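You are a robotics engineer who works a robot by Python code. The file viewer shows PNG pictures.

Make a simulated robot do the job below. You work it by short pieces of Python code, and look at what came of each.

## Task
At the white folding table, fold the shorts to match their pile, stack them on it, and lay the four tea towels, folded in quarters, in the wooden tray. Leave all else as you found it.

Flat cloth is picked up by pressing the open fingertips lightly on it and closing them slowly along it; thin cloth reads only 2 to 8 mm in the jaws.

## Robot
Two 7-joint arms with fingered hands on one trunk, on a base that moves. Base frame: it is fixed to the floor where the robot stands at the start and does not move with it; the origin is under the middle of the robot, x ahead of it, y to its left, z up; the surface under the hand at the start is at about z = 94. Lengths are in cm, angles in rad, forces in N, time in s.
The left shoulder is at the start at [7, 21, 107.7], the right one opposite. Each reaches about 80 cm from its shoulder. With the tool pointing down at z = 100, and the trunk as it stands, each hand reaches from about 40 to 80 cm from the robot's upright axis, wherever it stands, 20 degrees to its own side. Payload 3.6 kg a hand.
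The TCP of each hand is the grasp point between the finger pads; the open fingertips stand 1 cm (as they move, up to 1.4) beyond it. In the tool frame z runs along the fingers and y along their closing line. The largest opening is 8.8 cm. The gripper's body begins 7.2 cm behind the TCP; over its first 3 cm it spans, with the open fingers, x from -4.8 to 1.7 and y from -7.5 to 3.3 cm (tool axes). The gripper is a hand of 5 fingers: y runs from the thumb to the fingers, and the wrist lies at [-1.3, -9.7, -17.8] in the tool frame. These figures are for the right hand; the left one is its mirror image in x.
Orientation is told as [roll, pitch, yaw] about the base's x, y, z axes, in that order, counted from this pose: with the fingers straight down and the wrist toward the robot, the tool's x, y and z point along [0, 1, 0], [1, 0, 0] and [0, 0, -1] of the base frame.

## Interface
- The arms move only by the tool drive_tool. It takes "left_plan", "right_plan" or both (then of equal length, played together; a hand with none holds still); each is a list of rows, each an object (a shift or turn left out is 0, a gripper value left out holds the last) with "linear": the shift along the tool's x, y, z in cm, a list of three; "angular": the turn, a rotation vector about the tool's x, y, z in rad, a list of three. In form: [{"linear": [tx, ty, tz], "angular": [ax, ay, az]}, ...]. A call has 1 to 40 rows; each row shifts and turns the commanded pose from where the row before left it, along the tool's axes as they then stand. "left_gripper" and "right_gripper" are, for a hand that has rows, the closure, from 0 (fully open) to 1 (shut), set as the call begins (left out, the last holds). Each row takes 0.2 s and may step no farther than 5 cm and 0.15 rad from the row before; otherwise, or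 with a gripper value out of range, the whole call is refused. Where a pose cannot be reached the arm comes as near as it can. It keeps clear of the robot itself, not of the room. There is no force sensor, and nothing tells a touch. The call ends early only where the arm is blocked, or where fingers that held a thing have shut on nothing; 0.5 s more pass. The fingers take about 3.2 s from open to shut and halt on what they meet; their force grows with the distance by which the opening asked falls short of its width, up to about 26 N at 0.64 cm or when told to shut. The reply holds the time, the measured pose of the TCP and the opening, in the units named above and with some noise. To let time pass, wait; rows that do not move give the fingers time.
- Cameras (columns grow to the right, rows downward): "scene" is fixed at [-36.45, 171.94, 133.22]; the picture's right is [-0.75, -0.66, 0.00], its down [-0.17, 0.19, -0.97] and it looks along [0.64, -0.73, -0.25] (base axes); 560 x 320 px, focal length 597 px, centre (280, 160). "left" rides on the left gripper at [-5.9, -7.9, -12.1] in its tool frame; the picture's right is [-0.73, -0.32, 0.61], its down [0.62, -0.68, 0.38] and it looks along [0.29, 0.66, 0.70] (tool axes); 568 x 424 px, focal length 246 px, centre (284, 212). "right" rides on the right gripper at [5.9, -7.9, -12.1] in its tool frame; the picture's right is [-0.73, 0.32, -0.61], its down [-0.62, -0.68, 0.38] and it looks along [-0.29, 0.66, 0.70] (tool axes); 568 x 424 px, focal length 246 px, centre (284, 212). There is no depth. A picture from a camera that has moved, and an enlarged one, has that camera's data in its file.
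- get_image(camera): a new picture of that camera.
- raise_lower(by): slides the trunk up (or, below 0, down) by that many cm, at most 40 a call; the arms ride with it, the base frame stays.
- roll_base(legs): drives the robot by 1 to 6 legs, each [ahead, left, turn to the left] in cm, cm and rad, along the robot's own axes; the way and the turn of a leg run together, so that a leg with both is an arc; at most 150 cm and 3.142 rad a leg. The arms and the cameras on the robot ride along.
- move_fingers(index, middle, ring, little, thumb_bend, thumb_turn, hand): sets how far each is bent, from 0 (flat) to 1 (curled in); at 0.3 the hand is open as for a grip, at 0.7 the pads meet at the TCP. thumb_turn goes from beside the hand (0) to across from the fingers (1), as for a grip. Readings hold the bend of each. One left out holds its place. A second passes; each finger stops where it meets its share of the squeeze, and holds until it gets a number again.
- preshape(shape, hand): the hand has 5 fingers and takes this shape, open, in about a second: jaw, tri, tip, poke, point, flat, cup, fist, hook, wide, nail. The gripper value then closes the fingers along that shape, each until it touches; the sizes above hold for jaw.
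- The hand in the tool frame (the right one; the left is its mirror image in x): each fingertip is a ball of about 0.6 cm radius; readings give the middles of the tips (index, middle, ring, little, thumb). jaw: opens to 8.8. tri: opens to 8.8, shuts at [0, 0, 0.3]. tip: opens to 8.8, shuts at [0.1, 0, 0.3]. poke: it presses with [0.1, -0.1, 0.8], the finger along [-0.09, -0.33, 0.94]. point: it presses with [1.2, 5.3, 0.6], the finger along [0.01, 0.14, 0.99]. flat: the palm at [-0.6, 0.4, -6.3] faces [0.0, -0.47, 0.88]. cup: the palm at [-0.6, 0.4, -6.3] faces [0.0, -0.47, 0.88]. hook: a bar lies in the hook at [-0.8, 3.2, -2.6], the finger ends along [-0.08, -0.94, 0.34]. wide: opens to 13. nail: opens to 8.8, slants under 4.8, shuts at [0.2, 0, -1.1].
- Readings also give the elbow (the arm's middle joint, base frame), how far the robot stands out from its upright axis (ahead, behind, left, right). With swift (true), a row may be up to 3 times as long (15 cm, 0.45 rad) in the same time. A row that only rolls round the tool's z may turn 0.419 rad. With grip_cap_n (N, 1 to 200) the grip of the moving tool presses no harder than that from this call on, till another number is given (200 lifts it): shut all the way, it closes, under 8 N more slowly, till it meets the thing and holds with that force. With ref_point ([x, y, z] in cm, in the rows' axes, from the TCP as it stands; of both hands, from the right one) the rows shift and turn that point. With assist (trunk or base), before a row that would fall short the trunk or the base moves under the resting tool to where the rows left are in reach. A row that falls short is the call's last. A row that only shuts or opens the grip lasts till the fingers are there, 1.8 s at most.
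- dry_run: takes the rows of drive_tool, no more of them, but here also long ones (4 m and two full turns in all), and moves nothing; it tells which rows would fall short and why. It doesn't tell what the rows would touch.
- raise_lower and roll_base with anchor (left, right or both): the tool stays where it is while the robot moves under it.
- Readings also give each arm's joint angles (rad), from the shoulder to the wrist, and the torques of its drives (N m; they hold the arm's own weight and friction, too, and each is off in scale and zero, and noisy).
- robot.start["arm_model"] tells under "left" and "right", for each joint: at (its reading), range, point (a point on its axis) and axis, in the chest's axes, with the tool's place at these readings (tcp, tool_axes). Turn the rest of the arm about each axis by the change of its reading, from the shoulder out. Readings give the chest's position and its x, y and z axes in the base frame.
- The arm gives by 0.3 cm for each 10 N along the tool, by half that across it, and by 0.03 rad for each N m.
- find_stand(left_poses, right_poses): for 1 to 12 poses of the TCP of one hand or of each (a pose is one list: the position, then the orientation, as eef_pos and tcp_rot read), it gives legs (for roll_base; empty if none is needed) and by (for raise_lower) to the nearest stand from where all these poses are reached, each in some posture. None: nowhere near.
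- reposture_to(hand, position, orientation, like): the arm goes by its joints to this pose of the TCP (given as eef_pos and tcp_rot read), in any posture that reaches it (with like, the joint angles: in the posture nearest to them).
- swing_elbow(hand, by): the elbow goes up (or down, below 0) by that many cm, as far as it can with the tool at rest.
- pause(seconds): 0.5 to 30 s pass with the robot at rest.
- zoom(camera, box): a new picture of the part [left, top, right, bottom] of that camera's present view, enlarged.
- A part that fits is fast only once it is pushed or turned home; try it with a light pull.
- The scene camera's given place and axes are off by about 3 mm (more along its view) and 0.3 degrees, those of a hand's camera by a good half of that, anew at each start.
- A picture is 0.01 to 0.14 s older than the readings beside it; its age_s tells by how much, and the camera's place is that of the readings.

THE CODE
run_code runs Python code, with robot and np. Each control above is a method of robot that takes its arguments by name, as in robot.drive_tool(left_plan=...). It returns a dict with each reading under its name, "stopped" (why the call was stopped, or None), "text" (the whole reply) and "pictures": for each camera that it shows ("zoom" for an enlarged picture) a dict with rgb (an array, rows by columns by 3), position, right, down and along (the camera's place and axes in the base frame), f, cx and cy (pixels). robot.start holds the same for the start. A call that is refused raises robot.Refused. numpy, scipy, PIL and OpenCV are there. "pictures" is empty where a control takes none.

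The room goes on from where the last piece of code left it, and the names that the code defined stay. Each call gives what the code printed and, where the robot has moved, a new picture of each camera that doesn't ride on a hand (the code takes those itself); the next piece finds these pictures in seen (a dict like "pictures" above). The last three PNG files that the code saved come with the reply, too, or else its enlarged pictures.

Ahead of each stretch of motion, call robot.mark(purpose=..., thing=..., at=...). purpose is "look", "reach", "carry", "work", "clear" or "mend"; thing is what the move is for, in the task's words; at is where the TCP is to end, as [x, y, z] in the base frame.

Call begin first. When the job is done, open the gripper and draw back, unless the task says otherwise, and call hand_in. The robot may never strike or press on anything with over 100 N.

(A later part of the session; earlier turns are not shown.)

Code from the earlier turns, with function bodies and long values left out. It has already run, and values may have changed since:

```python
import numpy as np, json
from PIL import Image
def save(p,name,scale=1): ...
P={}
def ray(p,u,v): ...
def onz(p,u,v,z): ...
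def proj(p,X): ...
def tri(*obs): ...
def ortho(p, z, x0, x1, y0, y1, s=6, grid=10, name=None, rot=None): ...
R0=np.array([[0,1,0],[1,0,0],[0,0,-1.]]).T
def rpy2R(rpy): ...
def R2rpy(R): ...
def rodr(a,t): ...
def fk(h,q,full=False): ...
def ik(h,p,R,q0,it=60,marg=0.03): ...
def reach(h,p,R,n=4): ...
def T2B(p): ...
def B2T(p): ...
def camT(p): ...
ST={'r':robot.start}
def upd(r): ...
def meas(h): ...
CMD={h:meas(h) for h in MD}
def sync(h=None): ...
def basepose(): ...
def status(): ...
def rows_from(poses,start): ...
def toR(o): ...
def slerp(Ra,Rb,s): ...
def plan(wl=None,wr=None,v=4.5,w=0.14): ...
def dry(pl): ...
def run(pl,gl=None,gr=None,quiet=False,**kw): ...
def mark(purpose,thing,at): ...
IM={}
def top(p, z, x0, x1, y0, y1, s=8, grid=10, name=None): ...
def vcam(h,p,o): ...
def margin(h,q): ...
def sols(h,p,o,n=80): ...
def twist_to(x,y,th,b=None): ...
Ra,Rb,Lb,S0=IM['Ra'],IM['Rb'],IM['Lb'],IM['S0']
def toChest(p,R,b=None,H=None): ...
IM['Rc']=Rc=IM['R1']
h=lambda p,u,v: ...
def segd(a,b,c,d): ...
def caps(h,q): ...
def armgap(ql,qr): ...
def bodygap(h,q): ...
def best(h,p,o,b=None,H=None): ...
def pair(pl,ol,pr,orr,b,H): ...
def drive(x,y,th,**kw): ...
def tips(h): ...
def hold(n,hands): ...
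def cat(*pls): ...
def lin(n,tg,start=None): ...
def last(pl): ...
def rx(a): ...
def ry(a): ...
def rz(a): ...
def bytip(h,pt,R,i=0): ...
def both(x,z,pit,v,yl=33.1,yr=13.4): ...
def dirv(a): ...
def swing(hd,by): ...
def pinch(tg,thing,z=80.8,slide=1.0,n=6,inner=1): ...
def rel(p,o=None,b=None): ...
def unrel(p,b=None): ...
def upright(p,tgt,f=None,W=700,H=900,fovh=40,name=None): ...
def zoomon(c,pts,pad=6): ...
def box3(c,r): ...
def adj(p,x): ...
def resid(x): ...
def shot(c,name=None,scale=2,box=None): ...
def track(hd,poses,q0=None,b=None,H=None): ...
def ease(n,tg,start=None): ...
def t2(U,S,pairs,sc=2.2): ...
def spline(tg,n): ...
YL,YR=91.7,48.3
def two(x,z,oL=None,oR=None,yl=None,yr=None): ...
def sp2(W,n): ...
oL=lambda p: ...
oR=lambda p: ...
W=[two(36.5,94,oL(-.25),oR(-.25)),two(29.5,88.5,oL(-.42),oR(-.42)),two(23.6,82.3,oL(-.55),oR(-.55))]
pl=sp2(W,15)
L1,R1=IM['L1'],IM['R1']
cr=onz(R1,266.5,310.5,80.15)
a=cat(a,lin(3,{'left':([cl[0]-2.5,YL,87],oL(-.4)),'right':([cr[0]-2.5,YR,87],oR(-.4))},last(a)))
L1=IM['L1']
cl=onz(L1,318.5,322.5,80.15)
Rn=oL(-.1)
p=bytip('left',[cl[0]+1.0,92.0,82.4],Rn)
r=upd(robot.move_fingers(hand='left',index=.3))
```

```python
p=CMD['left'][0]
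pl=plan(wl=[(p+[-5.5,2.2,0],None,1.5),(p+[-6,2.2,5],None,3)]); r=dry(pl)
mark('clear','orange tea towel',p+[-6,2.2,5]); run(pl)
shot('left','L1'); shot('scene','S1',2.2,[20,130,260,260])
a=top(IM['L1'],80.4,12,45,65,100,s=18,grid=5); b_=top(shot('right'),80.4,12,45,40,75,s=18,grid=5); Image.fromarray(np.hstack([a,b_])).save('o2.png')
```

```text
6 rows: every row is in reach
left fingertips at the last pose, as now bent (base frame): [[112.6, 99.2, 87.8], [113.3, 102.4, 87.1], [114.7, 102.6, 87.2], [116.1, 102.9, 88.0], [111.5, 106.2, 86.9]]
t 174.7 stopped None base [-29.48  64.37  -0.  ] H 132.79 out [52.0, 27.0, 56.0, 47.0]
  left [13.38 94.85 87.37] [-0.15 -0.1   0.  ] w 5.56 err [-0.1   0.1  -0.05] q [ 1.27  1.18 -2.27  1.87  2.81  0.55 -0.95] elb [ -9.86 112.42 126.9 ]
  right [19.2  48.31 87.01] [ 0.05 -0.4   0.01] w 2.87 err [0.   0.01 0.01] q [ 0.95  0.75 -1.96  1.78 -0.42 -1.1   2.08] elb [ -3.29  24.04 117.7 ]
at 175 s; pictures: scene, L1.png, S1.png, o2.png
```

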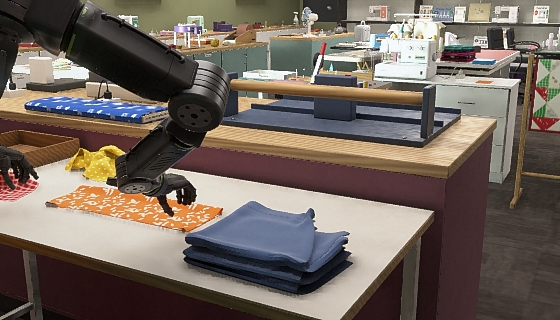

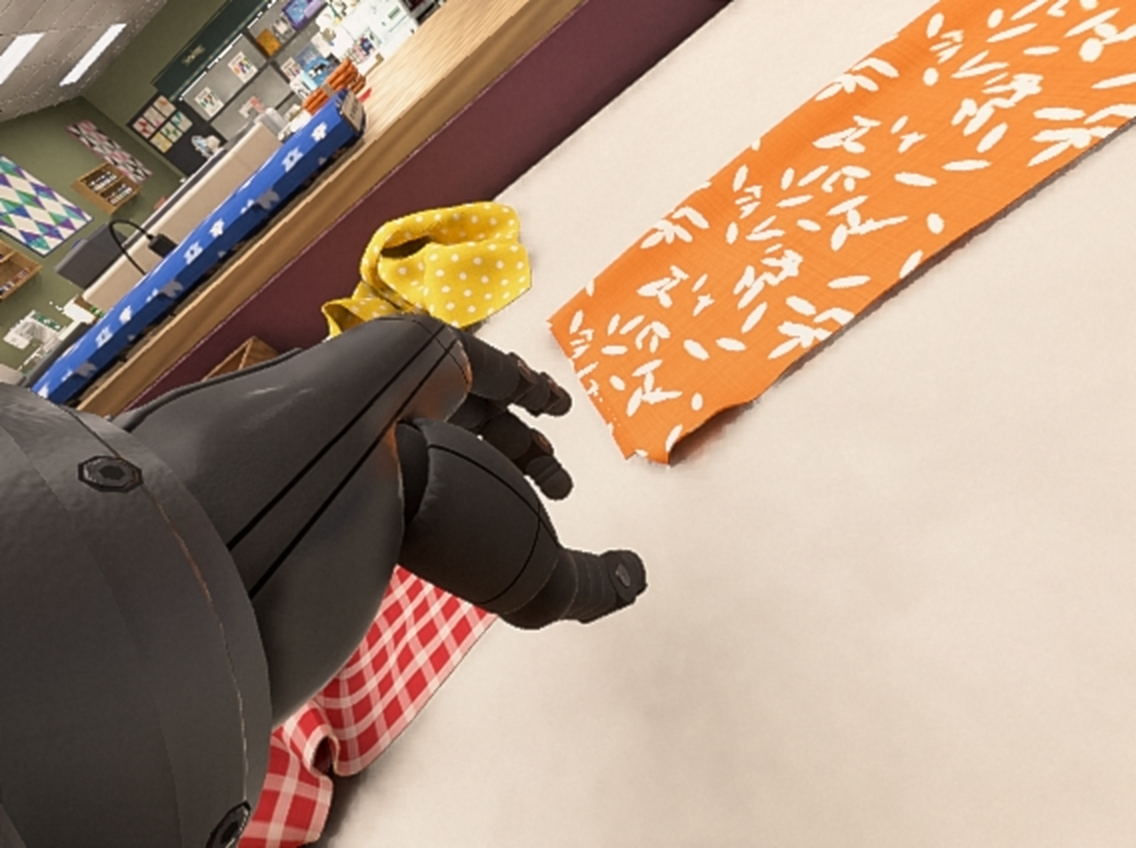

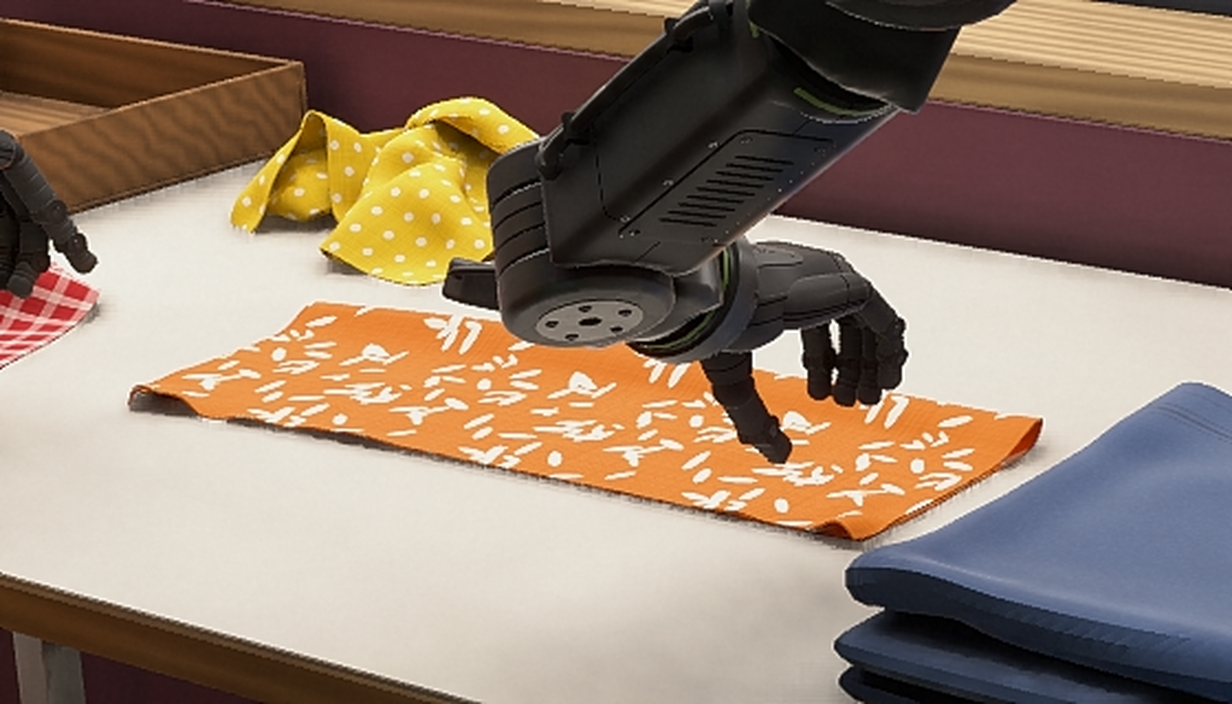

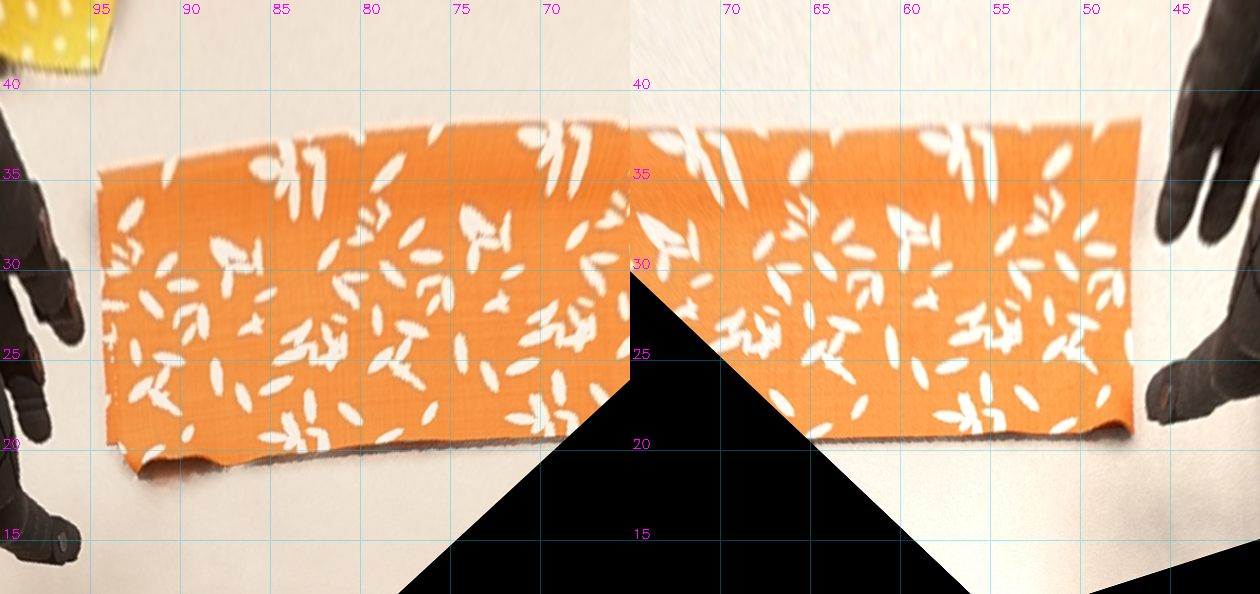

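```python
gM=np.array([28.3,70.6,0]); RM=rpy2R([0,0,-1.57])
pl=ease(18,{'left':(gM+[0,0,97],RM),'right':rel([44,-20,110],[0,0,.7])}); r=dry(pl)
for b_ in ([-10,122,-.2],[-12,122,-.3],[-8,120,-.1]):
    print(b_,[ (lambda q,m:(round(float(m),2),None if q is None else fk('left',q,True)[2][3].round()))(*best('left',p,o,b_,122.8)) for p,o in [([51,160,106],rx(.2)@ry(-.15)@RM),([51,147,97],rx(.25)@ry(-.1)@RM),([51,133,83],rx(.3)@RM)]])
```

```text
18 rows: every row is in reach
left fingertips at the last pose, as now bent (base frame): [[86.6, 84.1, 96.8], [89.8, 83.3, 96.7], [90.0, 81.9, 97.0], [90.2, 80.7, 98.0], [93.6, 85.1, 96.7]]
right fingertips at the last pose, as now bent (base frame): [[64.8, 91.7, 109.7], [64.0, 90.6, 109.7], [63.2, 89.4, 110.0], [62.5, 88.3, 111.0], [61.3, 93.8, 109.8]]
[-10, 122, -0.2] [(0.04, array([21., 48.,  4.])), (0.33, array([25., 46.,  1.])), (0.5, array([33., 35., -7.]))]
[-12, 122, -0.3] [(0.03, array([18., 49.,  4.])), (0.32, array([22., 48.,  1.])), (0.51, array([31., 38., -6.]))]
[-8, 120, -0.1] [(0.04, array([24., 46.,  4.])), (0.31, array([27., 44.,  1.])), (0.49, array([34., 33., -7.]))]
at 175 s; pictures: scene
```

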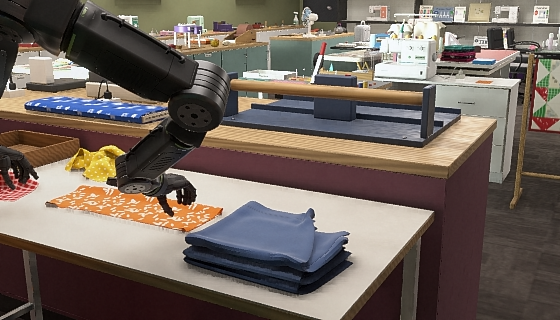

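```python
mark('reach','orange tea towel',gM+[0,0,87])
if run(pl,gl=.42):
    upd(robot.raise_lower(by=-10)); sync(); status()
    shot('left','L1'); shot('right','R1'); top(IM['L1'],80.6,12,45,50,90,s=18,grid=5,name='o2')
```

```text
t 179.5 stopped None base [-29.48  64.37  -0.  ] H 132.78 out [64.0, 27.0, 38.0, 56.0]
  left [28.23 70.75 97.04] [ 0.   -0.   -1.56] w 5.08 err [-0.07  0.15  0.04] q [ 1.41  0.4  -1.93  1.05  2.35 -0.83 -1.32] elb [  6.3  94.4 127.1]
  right [ 14.48  44.36 110.04] [-0.  -0.   0.7] w 2.87 err [-0.01  0.05  0.04] q [ 1.9   1.23 -2.12  2.26  1.2  -0.71  0.48] elb [ -9.79  14.8  135.5 ]
t 181.3 stopped None base [-29.48  64.38  -0.  ] H 122.86 out [64.0, 27.0, 38.0, 56.0]
  left [28.29 70.72 87.07] [ 0.   -0.   -1.56] w 5.08 err [0. 0. 0.] q [ 1.41  0.39 -1.94  1.04  2.36 -0.83 -1.32] elb [  6.37  94.28 117.21]
  right [ 14.52  44.39 100.  ] [-0.  -0.   0.7] w 2.87 err [0. 0. 0.] q [ 1.9   1.22 -2.13  2.26  1.2  -0.71  0.49] elb [ -9.77  14.9  125.6 ]
at 181 s; pictures: scene, L1.png, R1.png, o2.png
```

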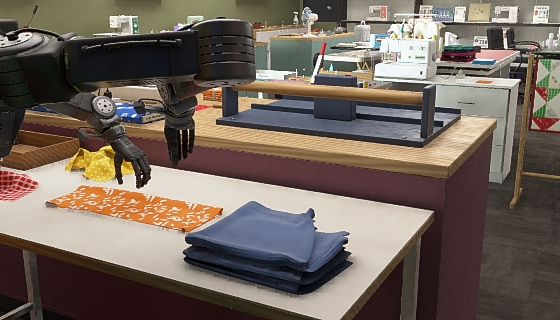

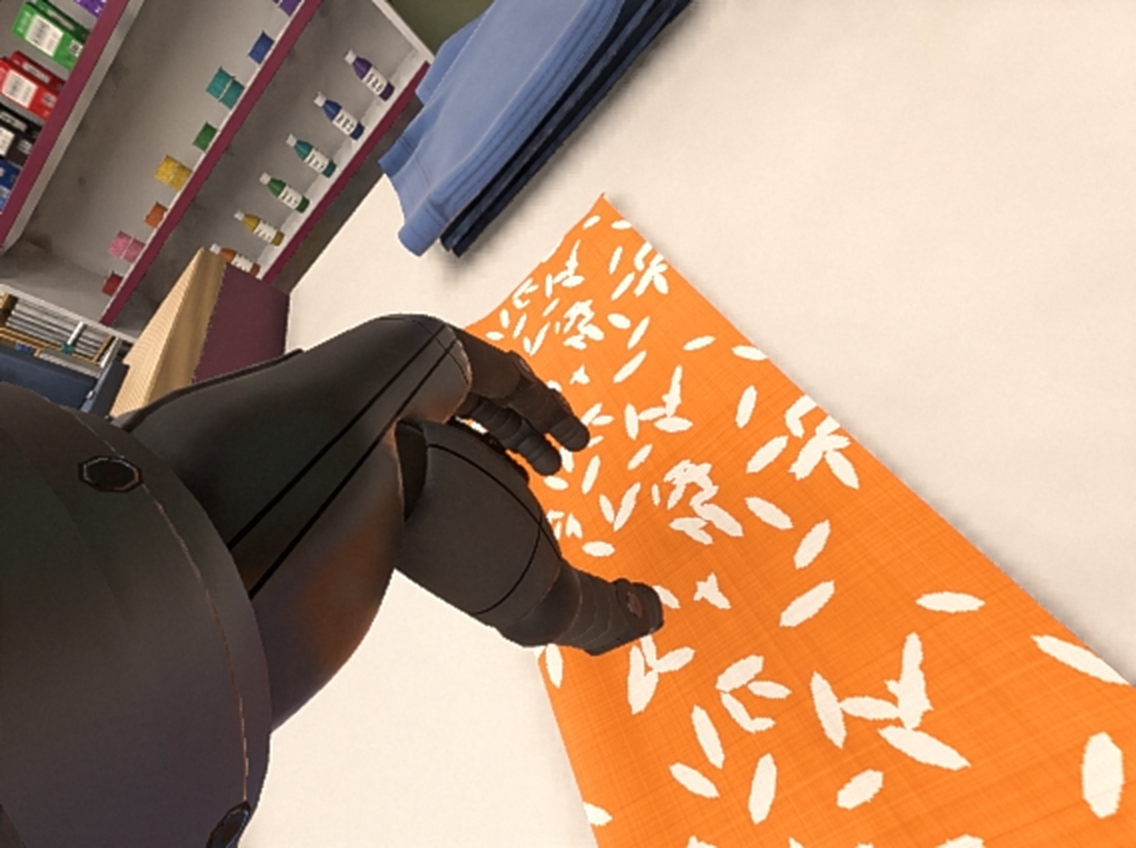

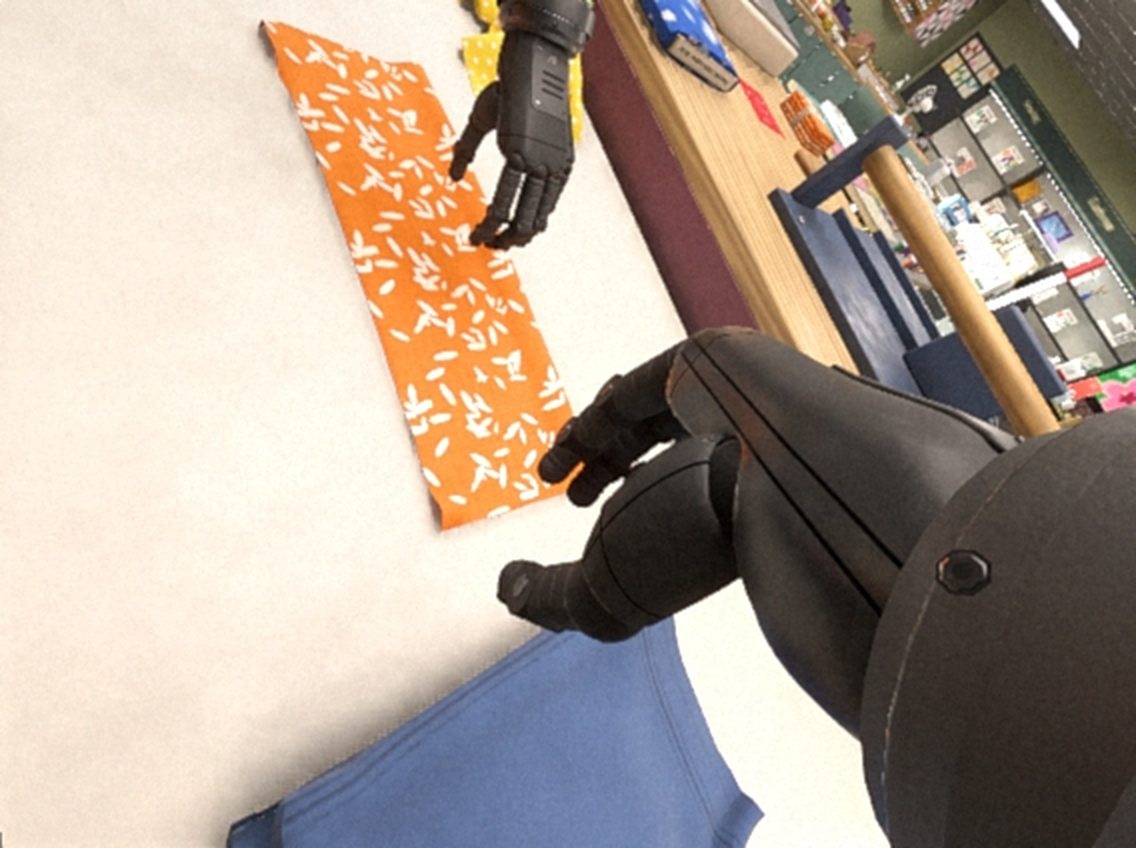

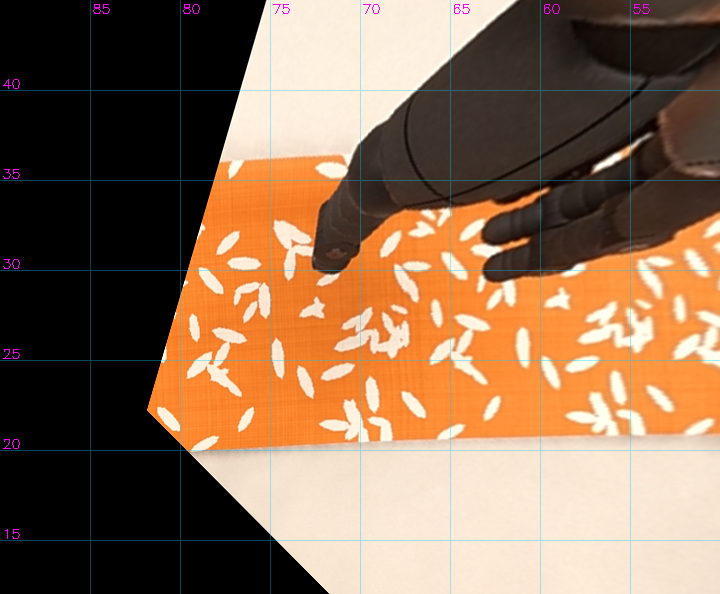

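```python
RM=rpy2R([0,0,-1.53]); gM=np.array([28.0,70.6,0])
mark('reach','orange tea towel',gM+[0,0,80.9]); run(plan(wl=[(gM+[0,0,82.2],RM,2.5),(gM+[0,0,80.9],RM,.65)]))
mark('work','orange tea towel',gM+[0,0,80.9]); run(hold(10,['left']),gl=1,grip_cap_n=15)
print(tips('left'),ST['r']['left_bend']); shot('left','L2')
mark('carry','orange tea towel',gM+[0,0,92]); run(plan(wl=[(gM+[0,0,83],None,1),(gM+[0,0,92],None,2.3)]))
shot('right','R1'); shot('scene','S1',2.2,[20,110,260,250])
```

```text
t 182.6 stopped None base [-29.49  64.38  -0.  ] H 122.89 out [63.0, 27.0, 36.0, 56.0]
  left [27.97 70.54 81.12] [ 0.   -0.   -1.54] w 5.11 err [-0.03 -0.06  0.22] q [ 1.26  0.33 -1.88  0.88  2.34 -0.8  -1.41] elb [  5.71  92.18 112.9 ]
  right [ 14.42  44.34 100.04] [-0.  -0.   0.7] w 2.87 err [-0.1  -0.05  0.04] q [ 1.9   1.22 -2.13  2.26  1.2  -0.71  0.49] elb [ -9.77  14.9  125.6 ]
t 187.0 stopped None base [-29.48  64.38  -0.  ] H 122.88 out [63.0, 27.0, 36.0, 56.0]
  left [27.98 70.53 81.21] [ 0.   -0.   -1.54] w 0.0 err [-0.02 -0.07  0.31] q [ 1.26  0.33 -1.88  0.88  2.34 -0.8  -1.41] elb [  5.74  92.27 112.9 ]
  right [ 14.43  44.33 100.03] [-0.  -0.   0.7] w 2.87 err [-0.1  -0.06  0.03] q [ 1.9   1.22 -2.13  2.26  1.2  -0.71  0.48] elb [ -9.77  14.9  125.6 ]
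[[27.47 70.36 81.  ]
 [28.85 70.56 80.82]
 [30.22 70.75 81.18]
 [31.61 70.67 82.23]
 [28.02 71.91 80.92]] [0.7, 0.72, 0.72, 0.72, 0.64, 1.0]
t 189.0 stopped None base [-29.49  64.38  -0.  ] H 122.81 out [64.0, 27.0, 40.0, 56.0]
  left [27.95 70.58 91.99] [ 0.   -0.   -1.54] w 0.0 err [-0.05 -0.02 -0.01] q [ 1.53  0.45 -1.96  1.19  2.34 -0.82 -1.18] elb [  6.22  95.95 120.6 ]
  right [ 14.49  44.36 100.01] [-0.  -0.   0.7] w 2.87 err [-0.03 -0.03  0.01] q [ 1.9   1.22 -2.13  2.26  1.2  -0.71  0.48] elb [ -9.77  14.9  125.6 ]
at 189 s; pictures: scene, L2.png, R1.png, S1.png
```

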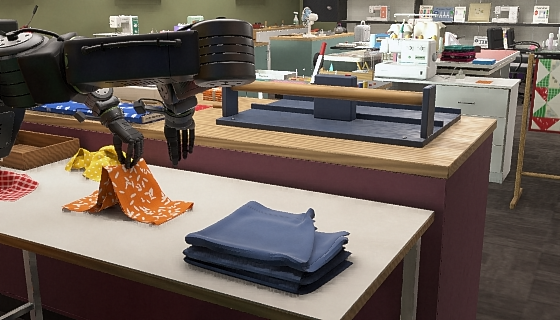

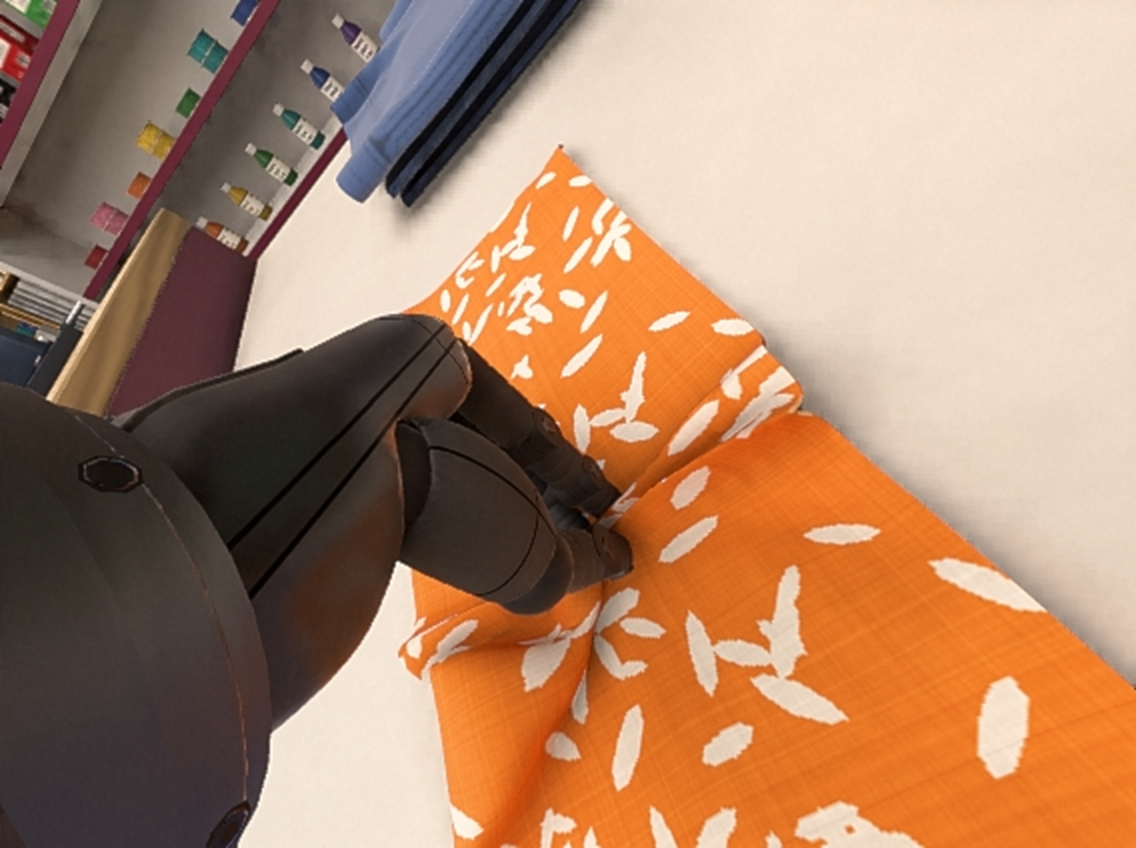

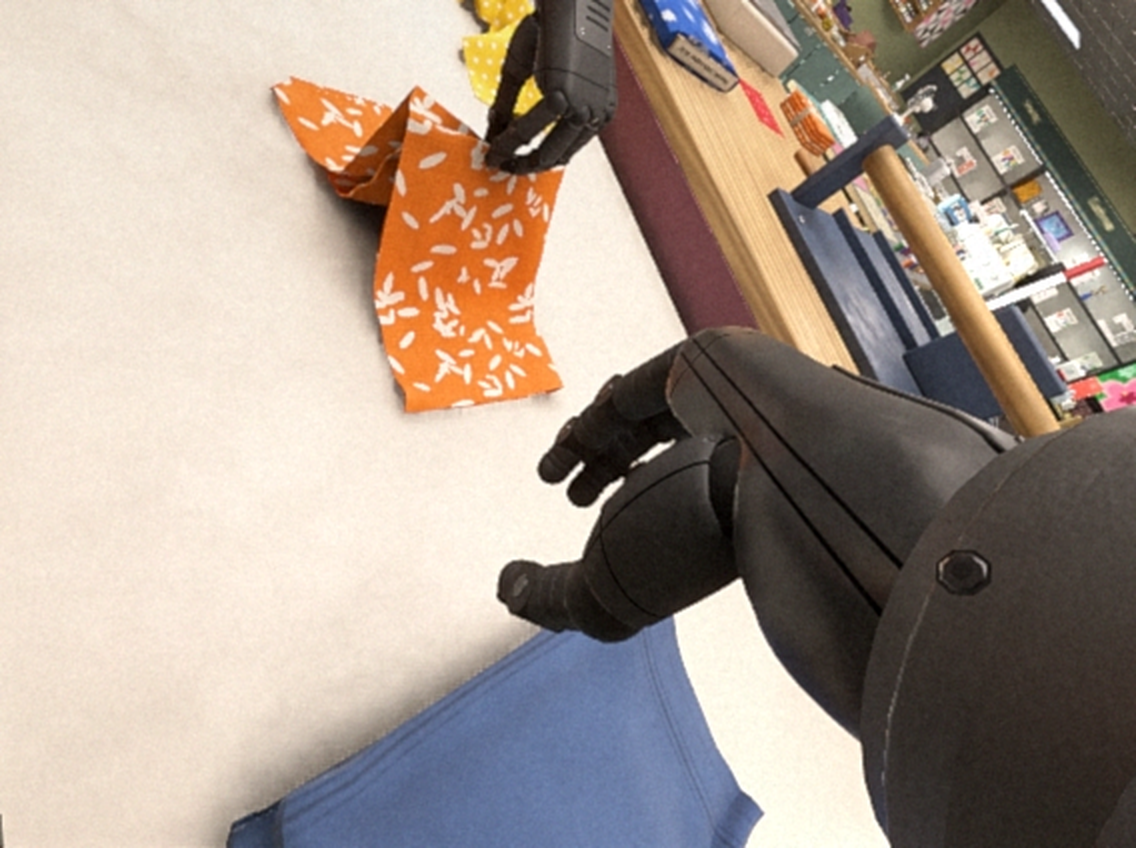

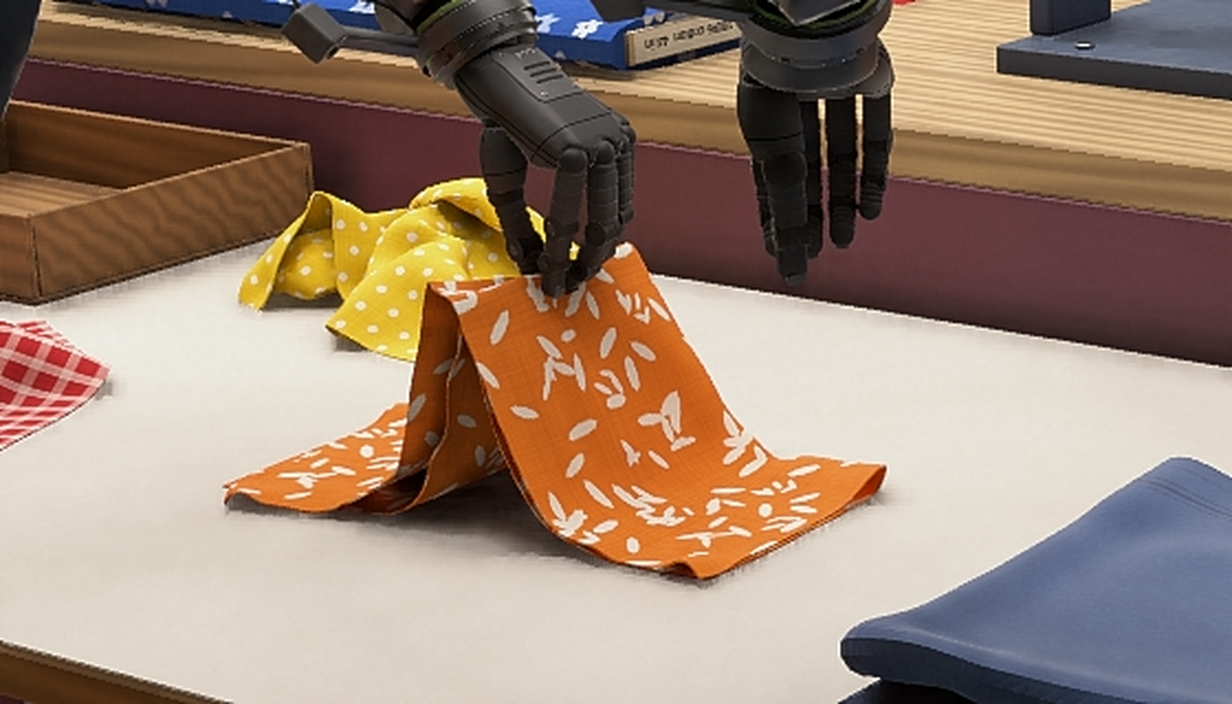

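```python
mark('carry','orange tea towel',gM+[0,0,112]); run(ease(9,{'left':(gM+[0,0,112],ry(-.1)@RM)}))
shot('right','R1'); shot('scene','S1',2.2,[20,60,260,200])
for p,u,v in [(camT(P['zl']),280/2,620/2),(Lb,320/2,250/2),(Lb,112/2,92/2)]:
    o_,d_=ray(p,u,v); print(o_,[ (o_+d_*(Y-o_[1])/d_[1]).round() for Y in (165,180,195)])
print('pole',tri(h(Lb,603,479),h(Rc,410,135)))
```

```text
t 191.2 stopped None base [-29.48  64.38  -0.  ] H 122.82 out [62.0, 27.0, 42.0, 56.0]
  left [ 27.96  70.6  111.96] [ 0.09 -0.   -1.53] w 0.0 err [-0.04 -0.   -0.04] q [ 1.92  0.54 -1.9   1.37  2.35 -0.99 -0.96] elb [  3.89  98.4  131.3 ]
  right [ 14.5   44.37 100.01] [-0.  -0.   0.7] w 2.87 err [-0.03 -0.03  0.01] q [ 1.9   1.23 -2.12  2.26  1.2  -0.71  0.48] elb [ -9.77  14.9  125.5 ]
[ 61.52  -7.32 110.09] [array([  3., 165.,  80.]), array([ -2., 180.,  77.]), array([ -7., 195.,  75.])]
[ -9.83 100.71 122.12] [array([ -5., 165., 108.]), array([ -4., 180., 105.]), array([ -3., 195., 101.])]
[ -9.83 100.71 122.12] [array([ -3., 165., 128.]), array([ -2., 180., 129.]), array([ -0., 195., 130.])]
pole (array([-13.39, 194.16,   7.61]), [0.11, 0.11])
at 192 s; pictures: scene, R1.png, S1.png
```

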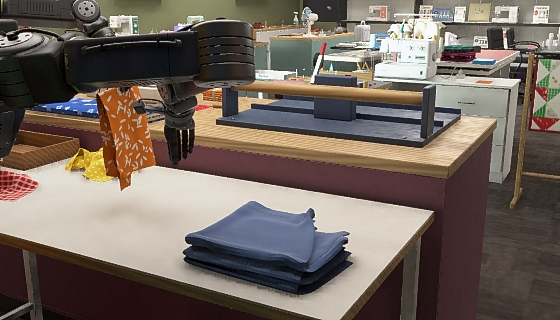

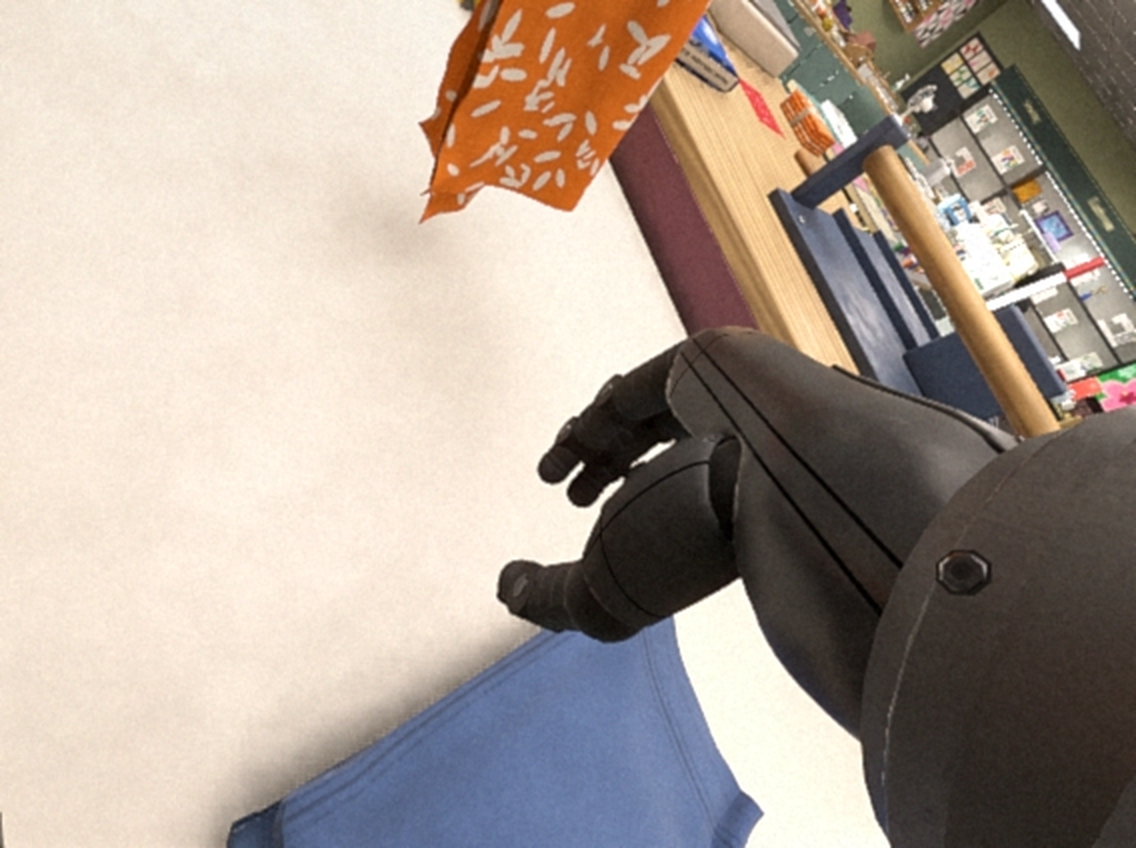

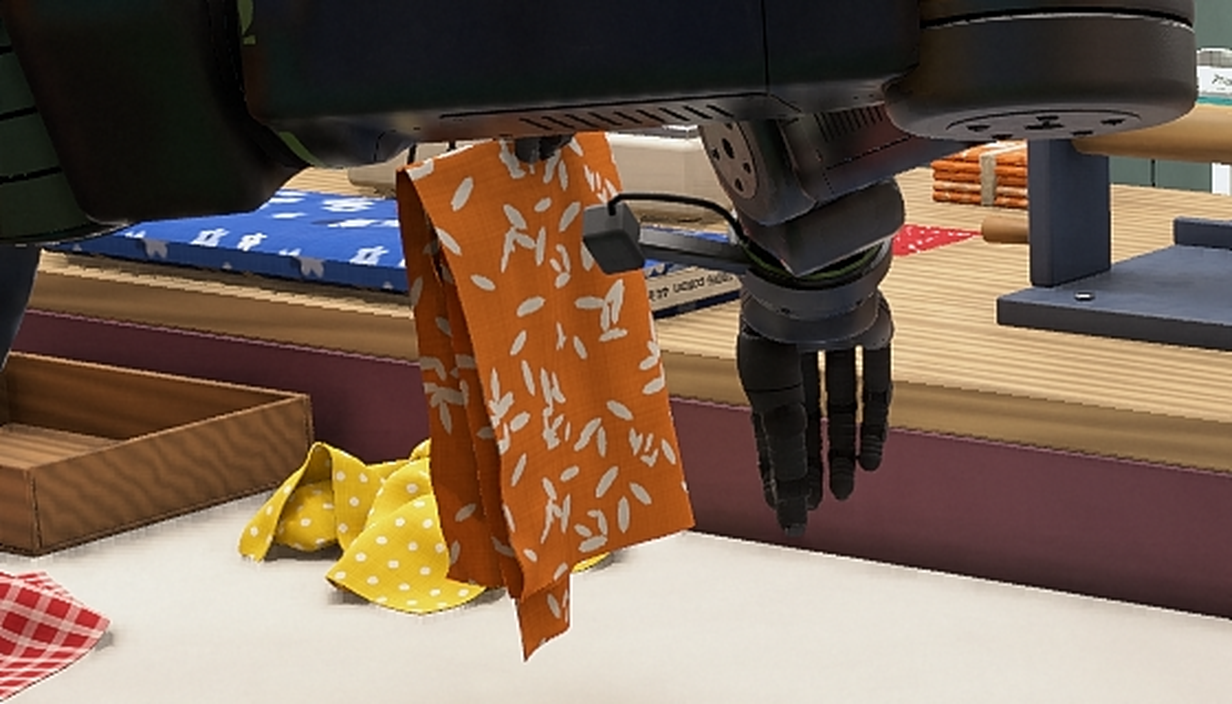

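```python
shot('scene','S1',2.2,[30,80,230,200]); shot('left','L1'); shot('right','R2',2,[180,0,370,130])
```

```text
at 194 s; pictures: S1.png, L1.png, R2.png
```

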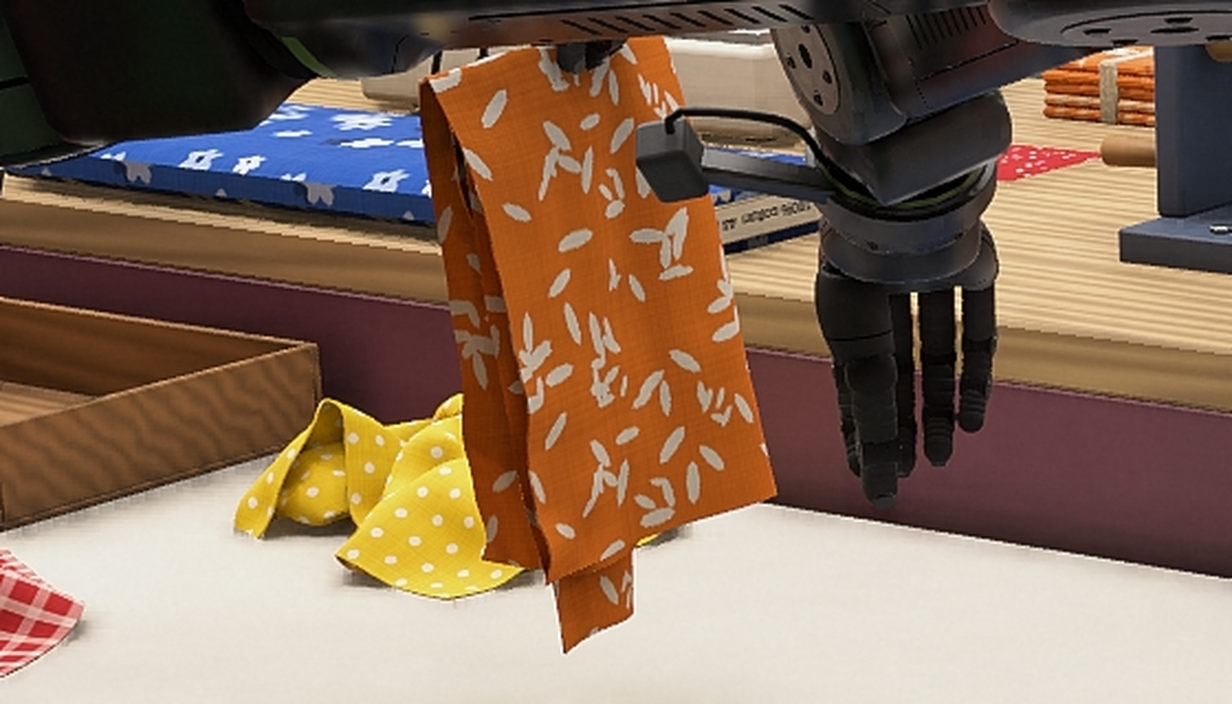

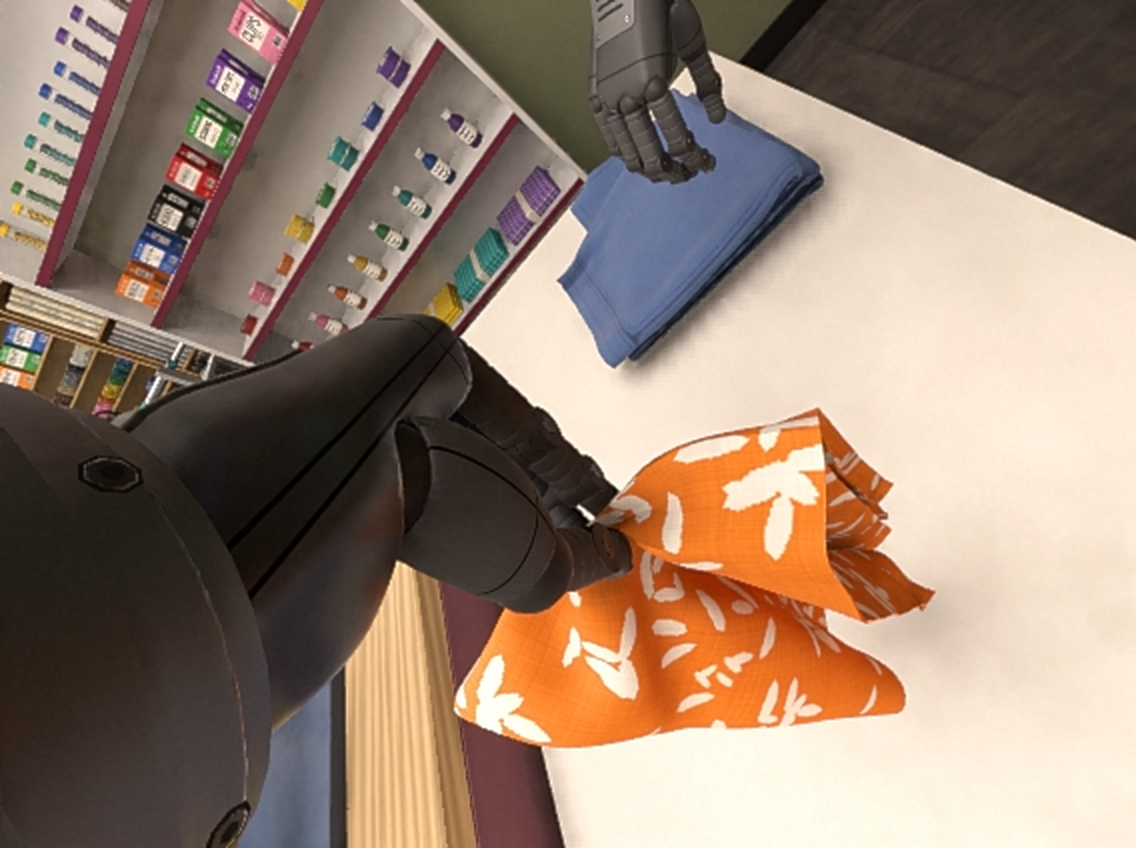

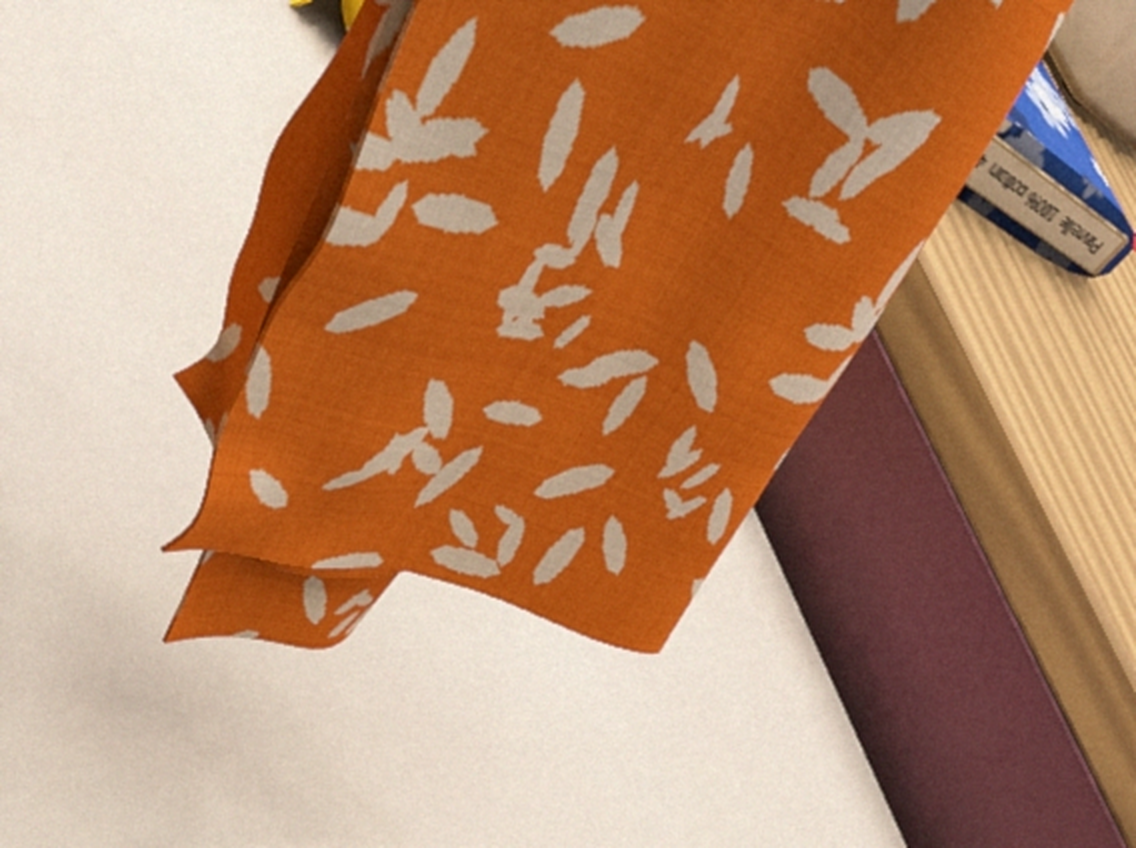

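```python
mark('carry','orange tea towel',[51,160,110])
drive(-10,121.5,-.2)
shot('right','R1'); shot('left','L1')
pl=ease(15,{'left':([51,150,111],rx(.1)@ry(-.1)@rpy2R([0,0,-1.57]))}); dry(cat(pl,lin(3,{'left':([51,160,107],None)},last(pl))))
```

```text
t 198.1 stopped None base [ -9.93 120.78  -0.2 ] H 122.82 out [62.0, 27.0, 42.0, 56.0]
  left [ 47.43 116.19 111.91] [ 0.1  -0.   -1.73] w 0.0 err [0. 0. 0.] q [ 1.92  0.54 -1.9   1.37  2.34 -0.99 -0.96] elb [ 29.18 148.18 131.3 ]
  right [ 29.06  93.13 100.01] [-0.  -0.   0.5] w 2.87 err [0. 0. 0.] q [ 1.9   1.23 -2.12  2.26  1.2  -0.71  0.48] elb [ -0.55  68.87 125.5 ]
18 rows: every row is in reach
left fingertips at the last pose, as now bent (base frame): [[183.4, 81.7, 106.6], [183.8, 80.3, 106.7], [184.2, 79.0, 107.1], [184.2, 77.8, 108.4], [184.9, 81.5, 106.8]]
at 199 s; pictures: scene, R1.png, L1.png
```

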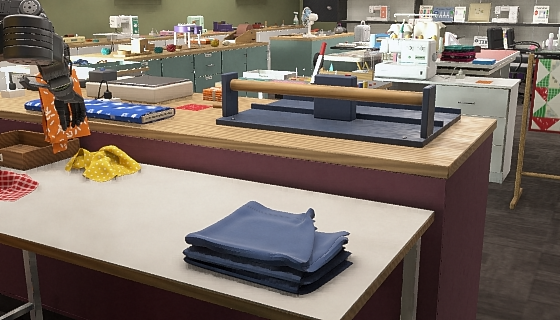

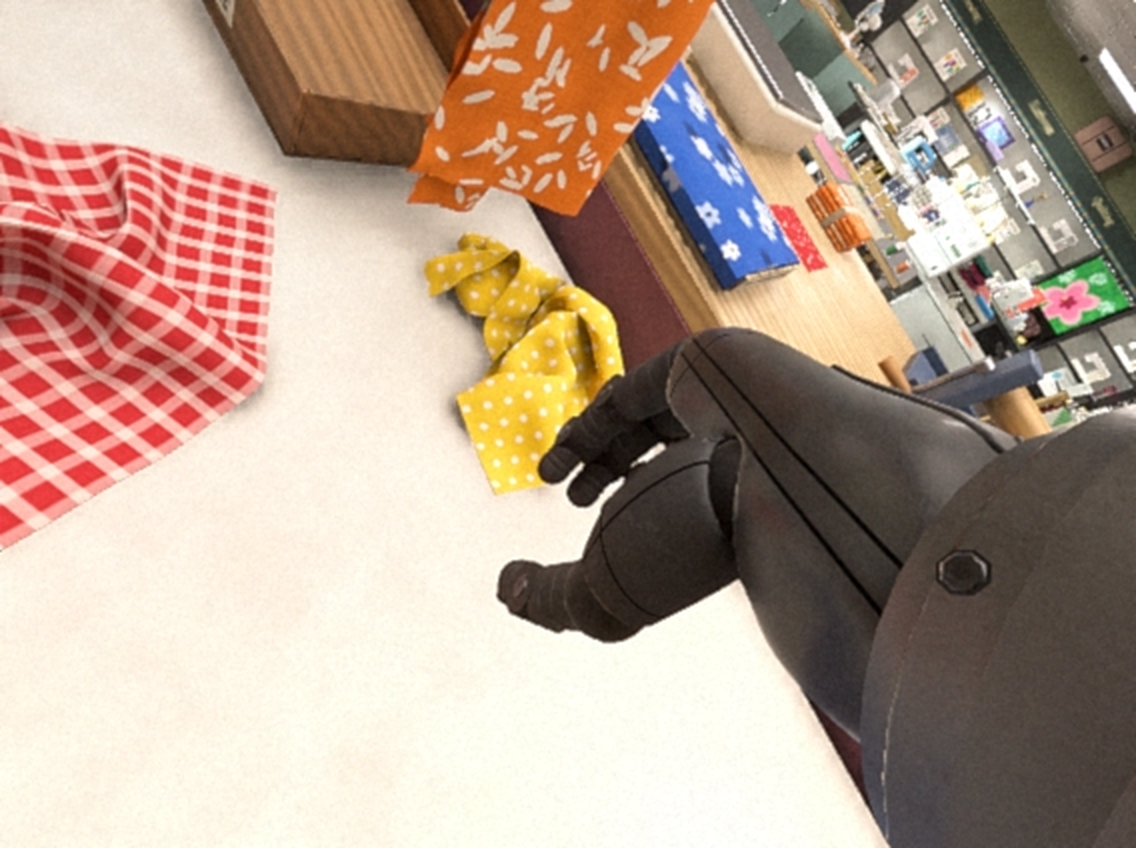

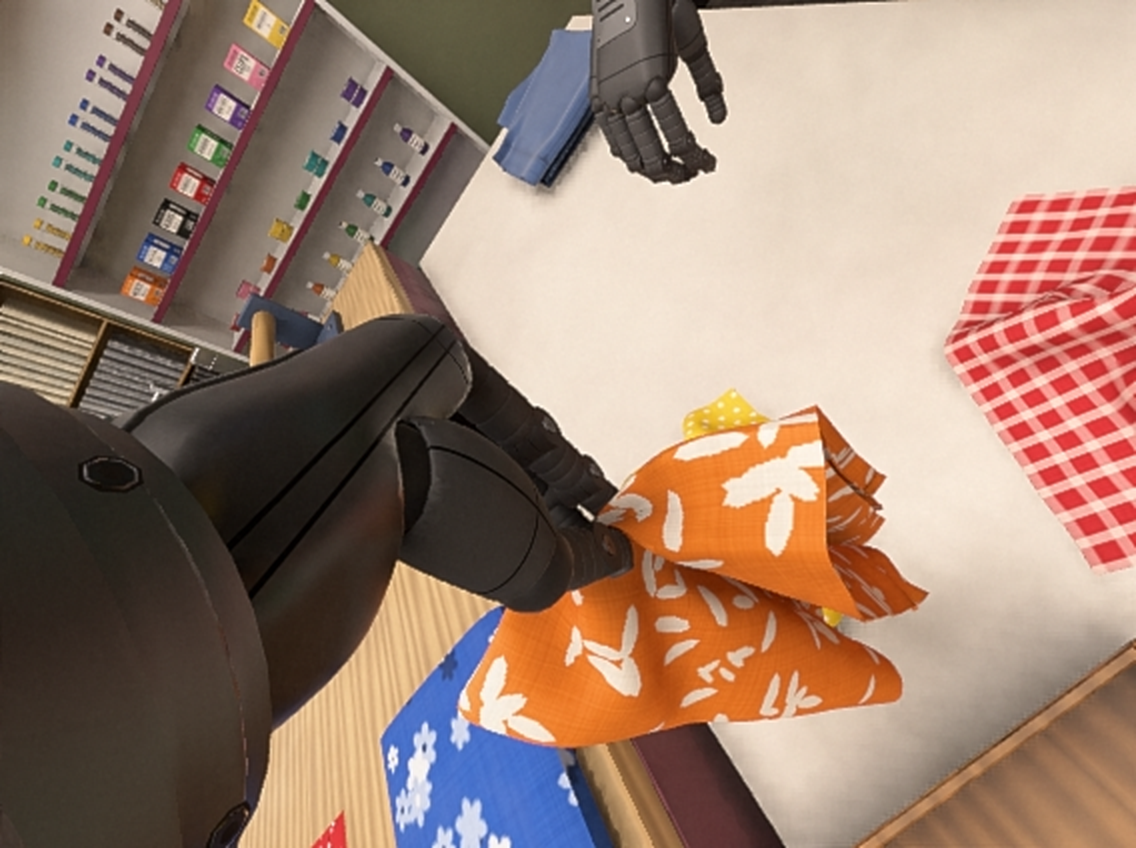

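```python
RT1=rx(.1)@ry(-.1)@rpy2R([0,0,-1.57])
pl=ease(18,{'left':([51,160,111],RT1),'right':([35,112,103],[0,0,1.15])}); r=dry(pl)
if 'short' not in r['text']:
    mark('carry','orange tea towel',[51,160,111]); run(pl)
    shot('right','R1'); shot('left','L1')
    top(IM['R1'],86.2,30,70,118,168,s=14,grid=5,name='o2')
```

```text
18 rows: left hand would fall short: row 16, 17 (row 16: joint 3, 6 at its end (1 is at the shoulder); short by 1.5 cm and 0.0 rad; the last pose is in reach with the trunk moved by 5.0 cm; with assist the robot looks for a place from which the rows are in reach)
left fingertips at the last pose, as now bent (base frame): [[183.4, 81.7, 110.6], [183.8, 80.4, 110.7], [184.1, 79.0, 111.1], [184.2, 77.8, 112.3], [184.9, 81.5, 110.8]]
right fingertips at the last pose, as now bent (base frame): [[135.4, 86.9, 102.7], [135.1, 85.5, 102.7], [134.9, 84.1, 103.0], [134.7, 82.8, 104.0], [131.3, 87.2, 102.8]]
at 202 s; pictures: scene
```

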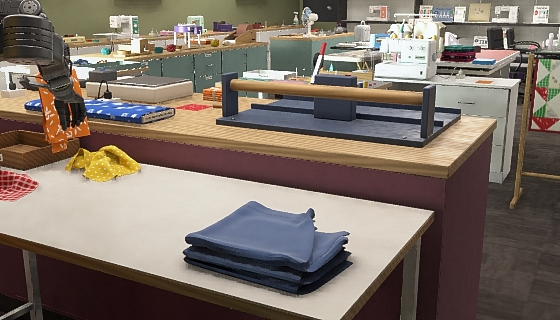

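```python
RT1=rx(-.05)@ry(-.1)@rpy2R([0,0,-1.57])
pl=ease(18,{'left':([51,160,111],RT1),'right':([35,112,103],[0,0,1.15])}); r=dry(pl)
if 'short' not in r['text']:
    mark('carry','orange tea towel',[51,160,111]); run(pl)
    shot('right','R1'); shot('left','L1')
    top(IM['R1'],86.2,30,70,118,168,s=14,grid=5,name='o2')
```

```text
18 rows: left hand would fall short: row 15, 16, 17 (row 15: joint 3, 6 at its end (1 is at the shoulder); short by 2.3 cm and 0.0 rad; the last pose is in reach with the trunk moved by 15.0 cm; with assist the robot looks for a place from which the rows are in reach)
left fingertips at the last pose, as now bent (base frame): [[183.4, 81.7, 110.7], [183.7, 80.4, 110.7], [184.2, 79.0, 111.1], [184.4, 77.9, 112.4], [184.8, 81.5, 110.6]]
right fingertips at the last pose, as now bent (base frame): [[135.4, 86.9, 102.7], [135.1, 85.5, 102.7], [134.9, 84.1, 103.0], [134.7, 82.8, 104.0], [131.3, 87.2, 102.8]]
at 202 s; pictures: scene
```

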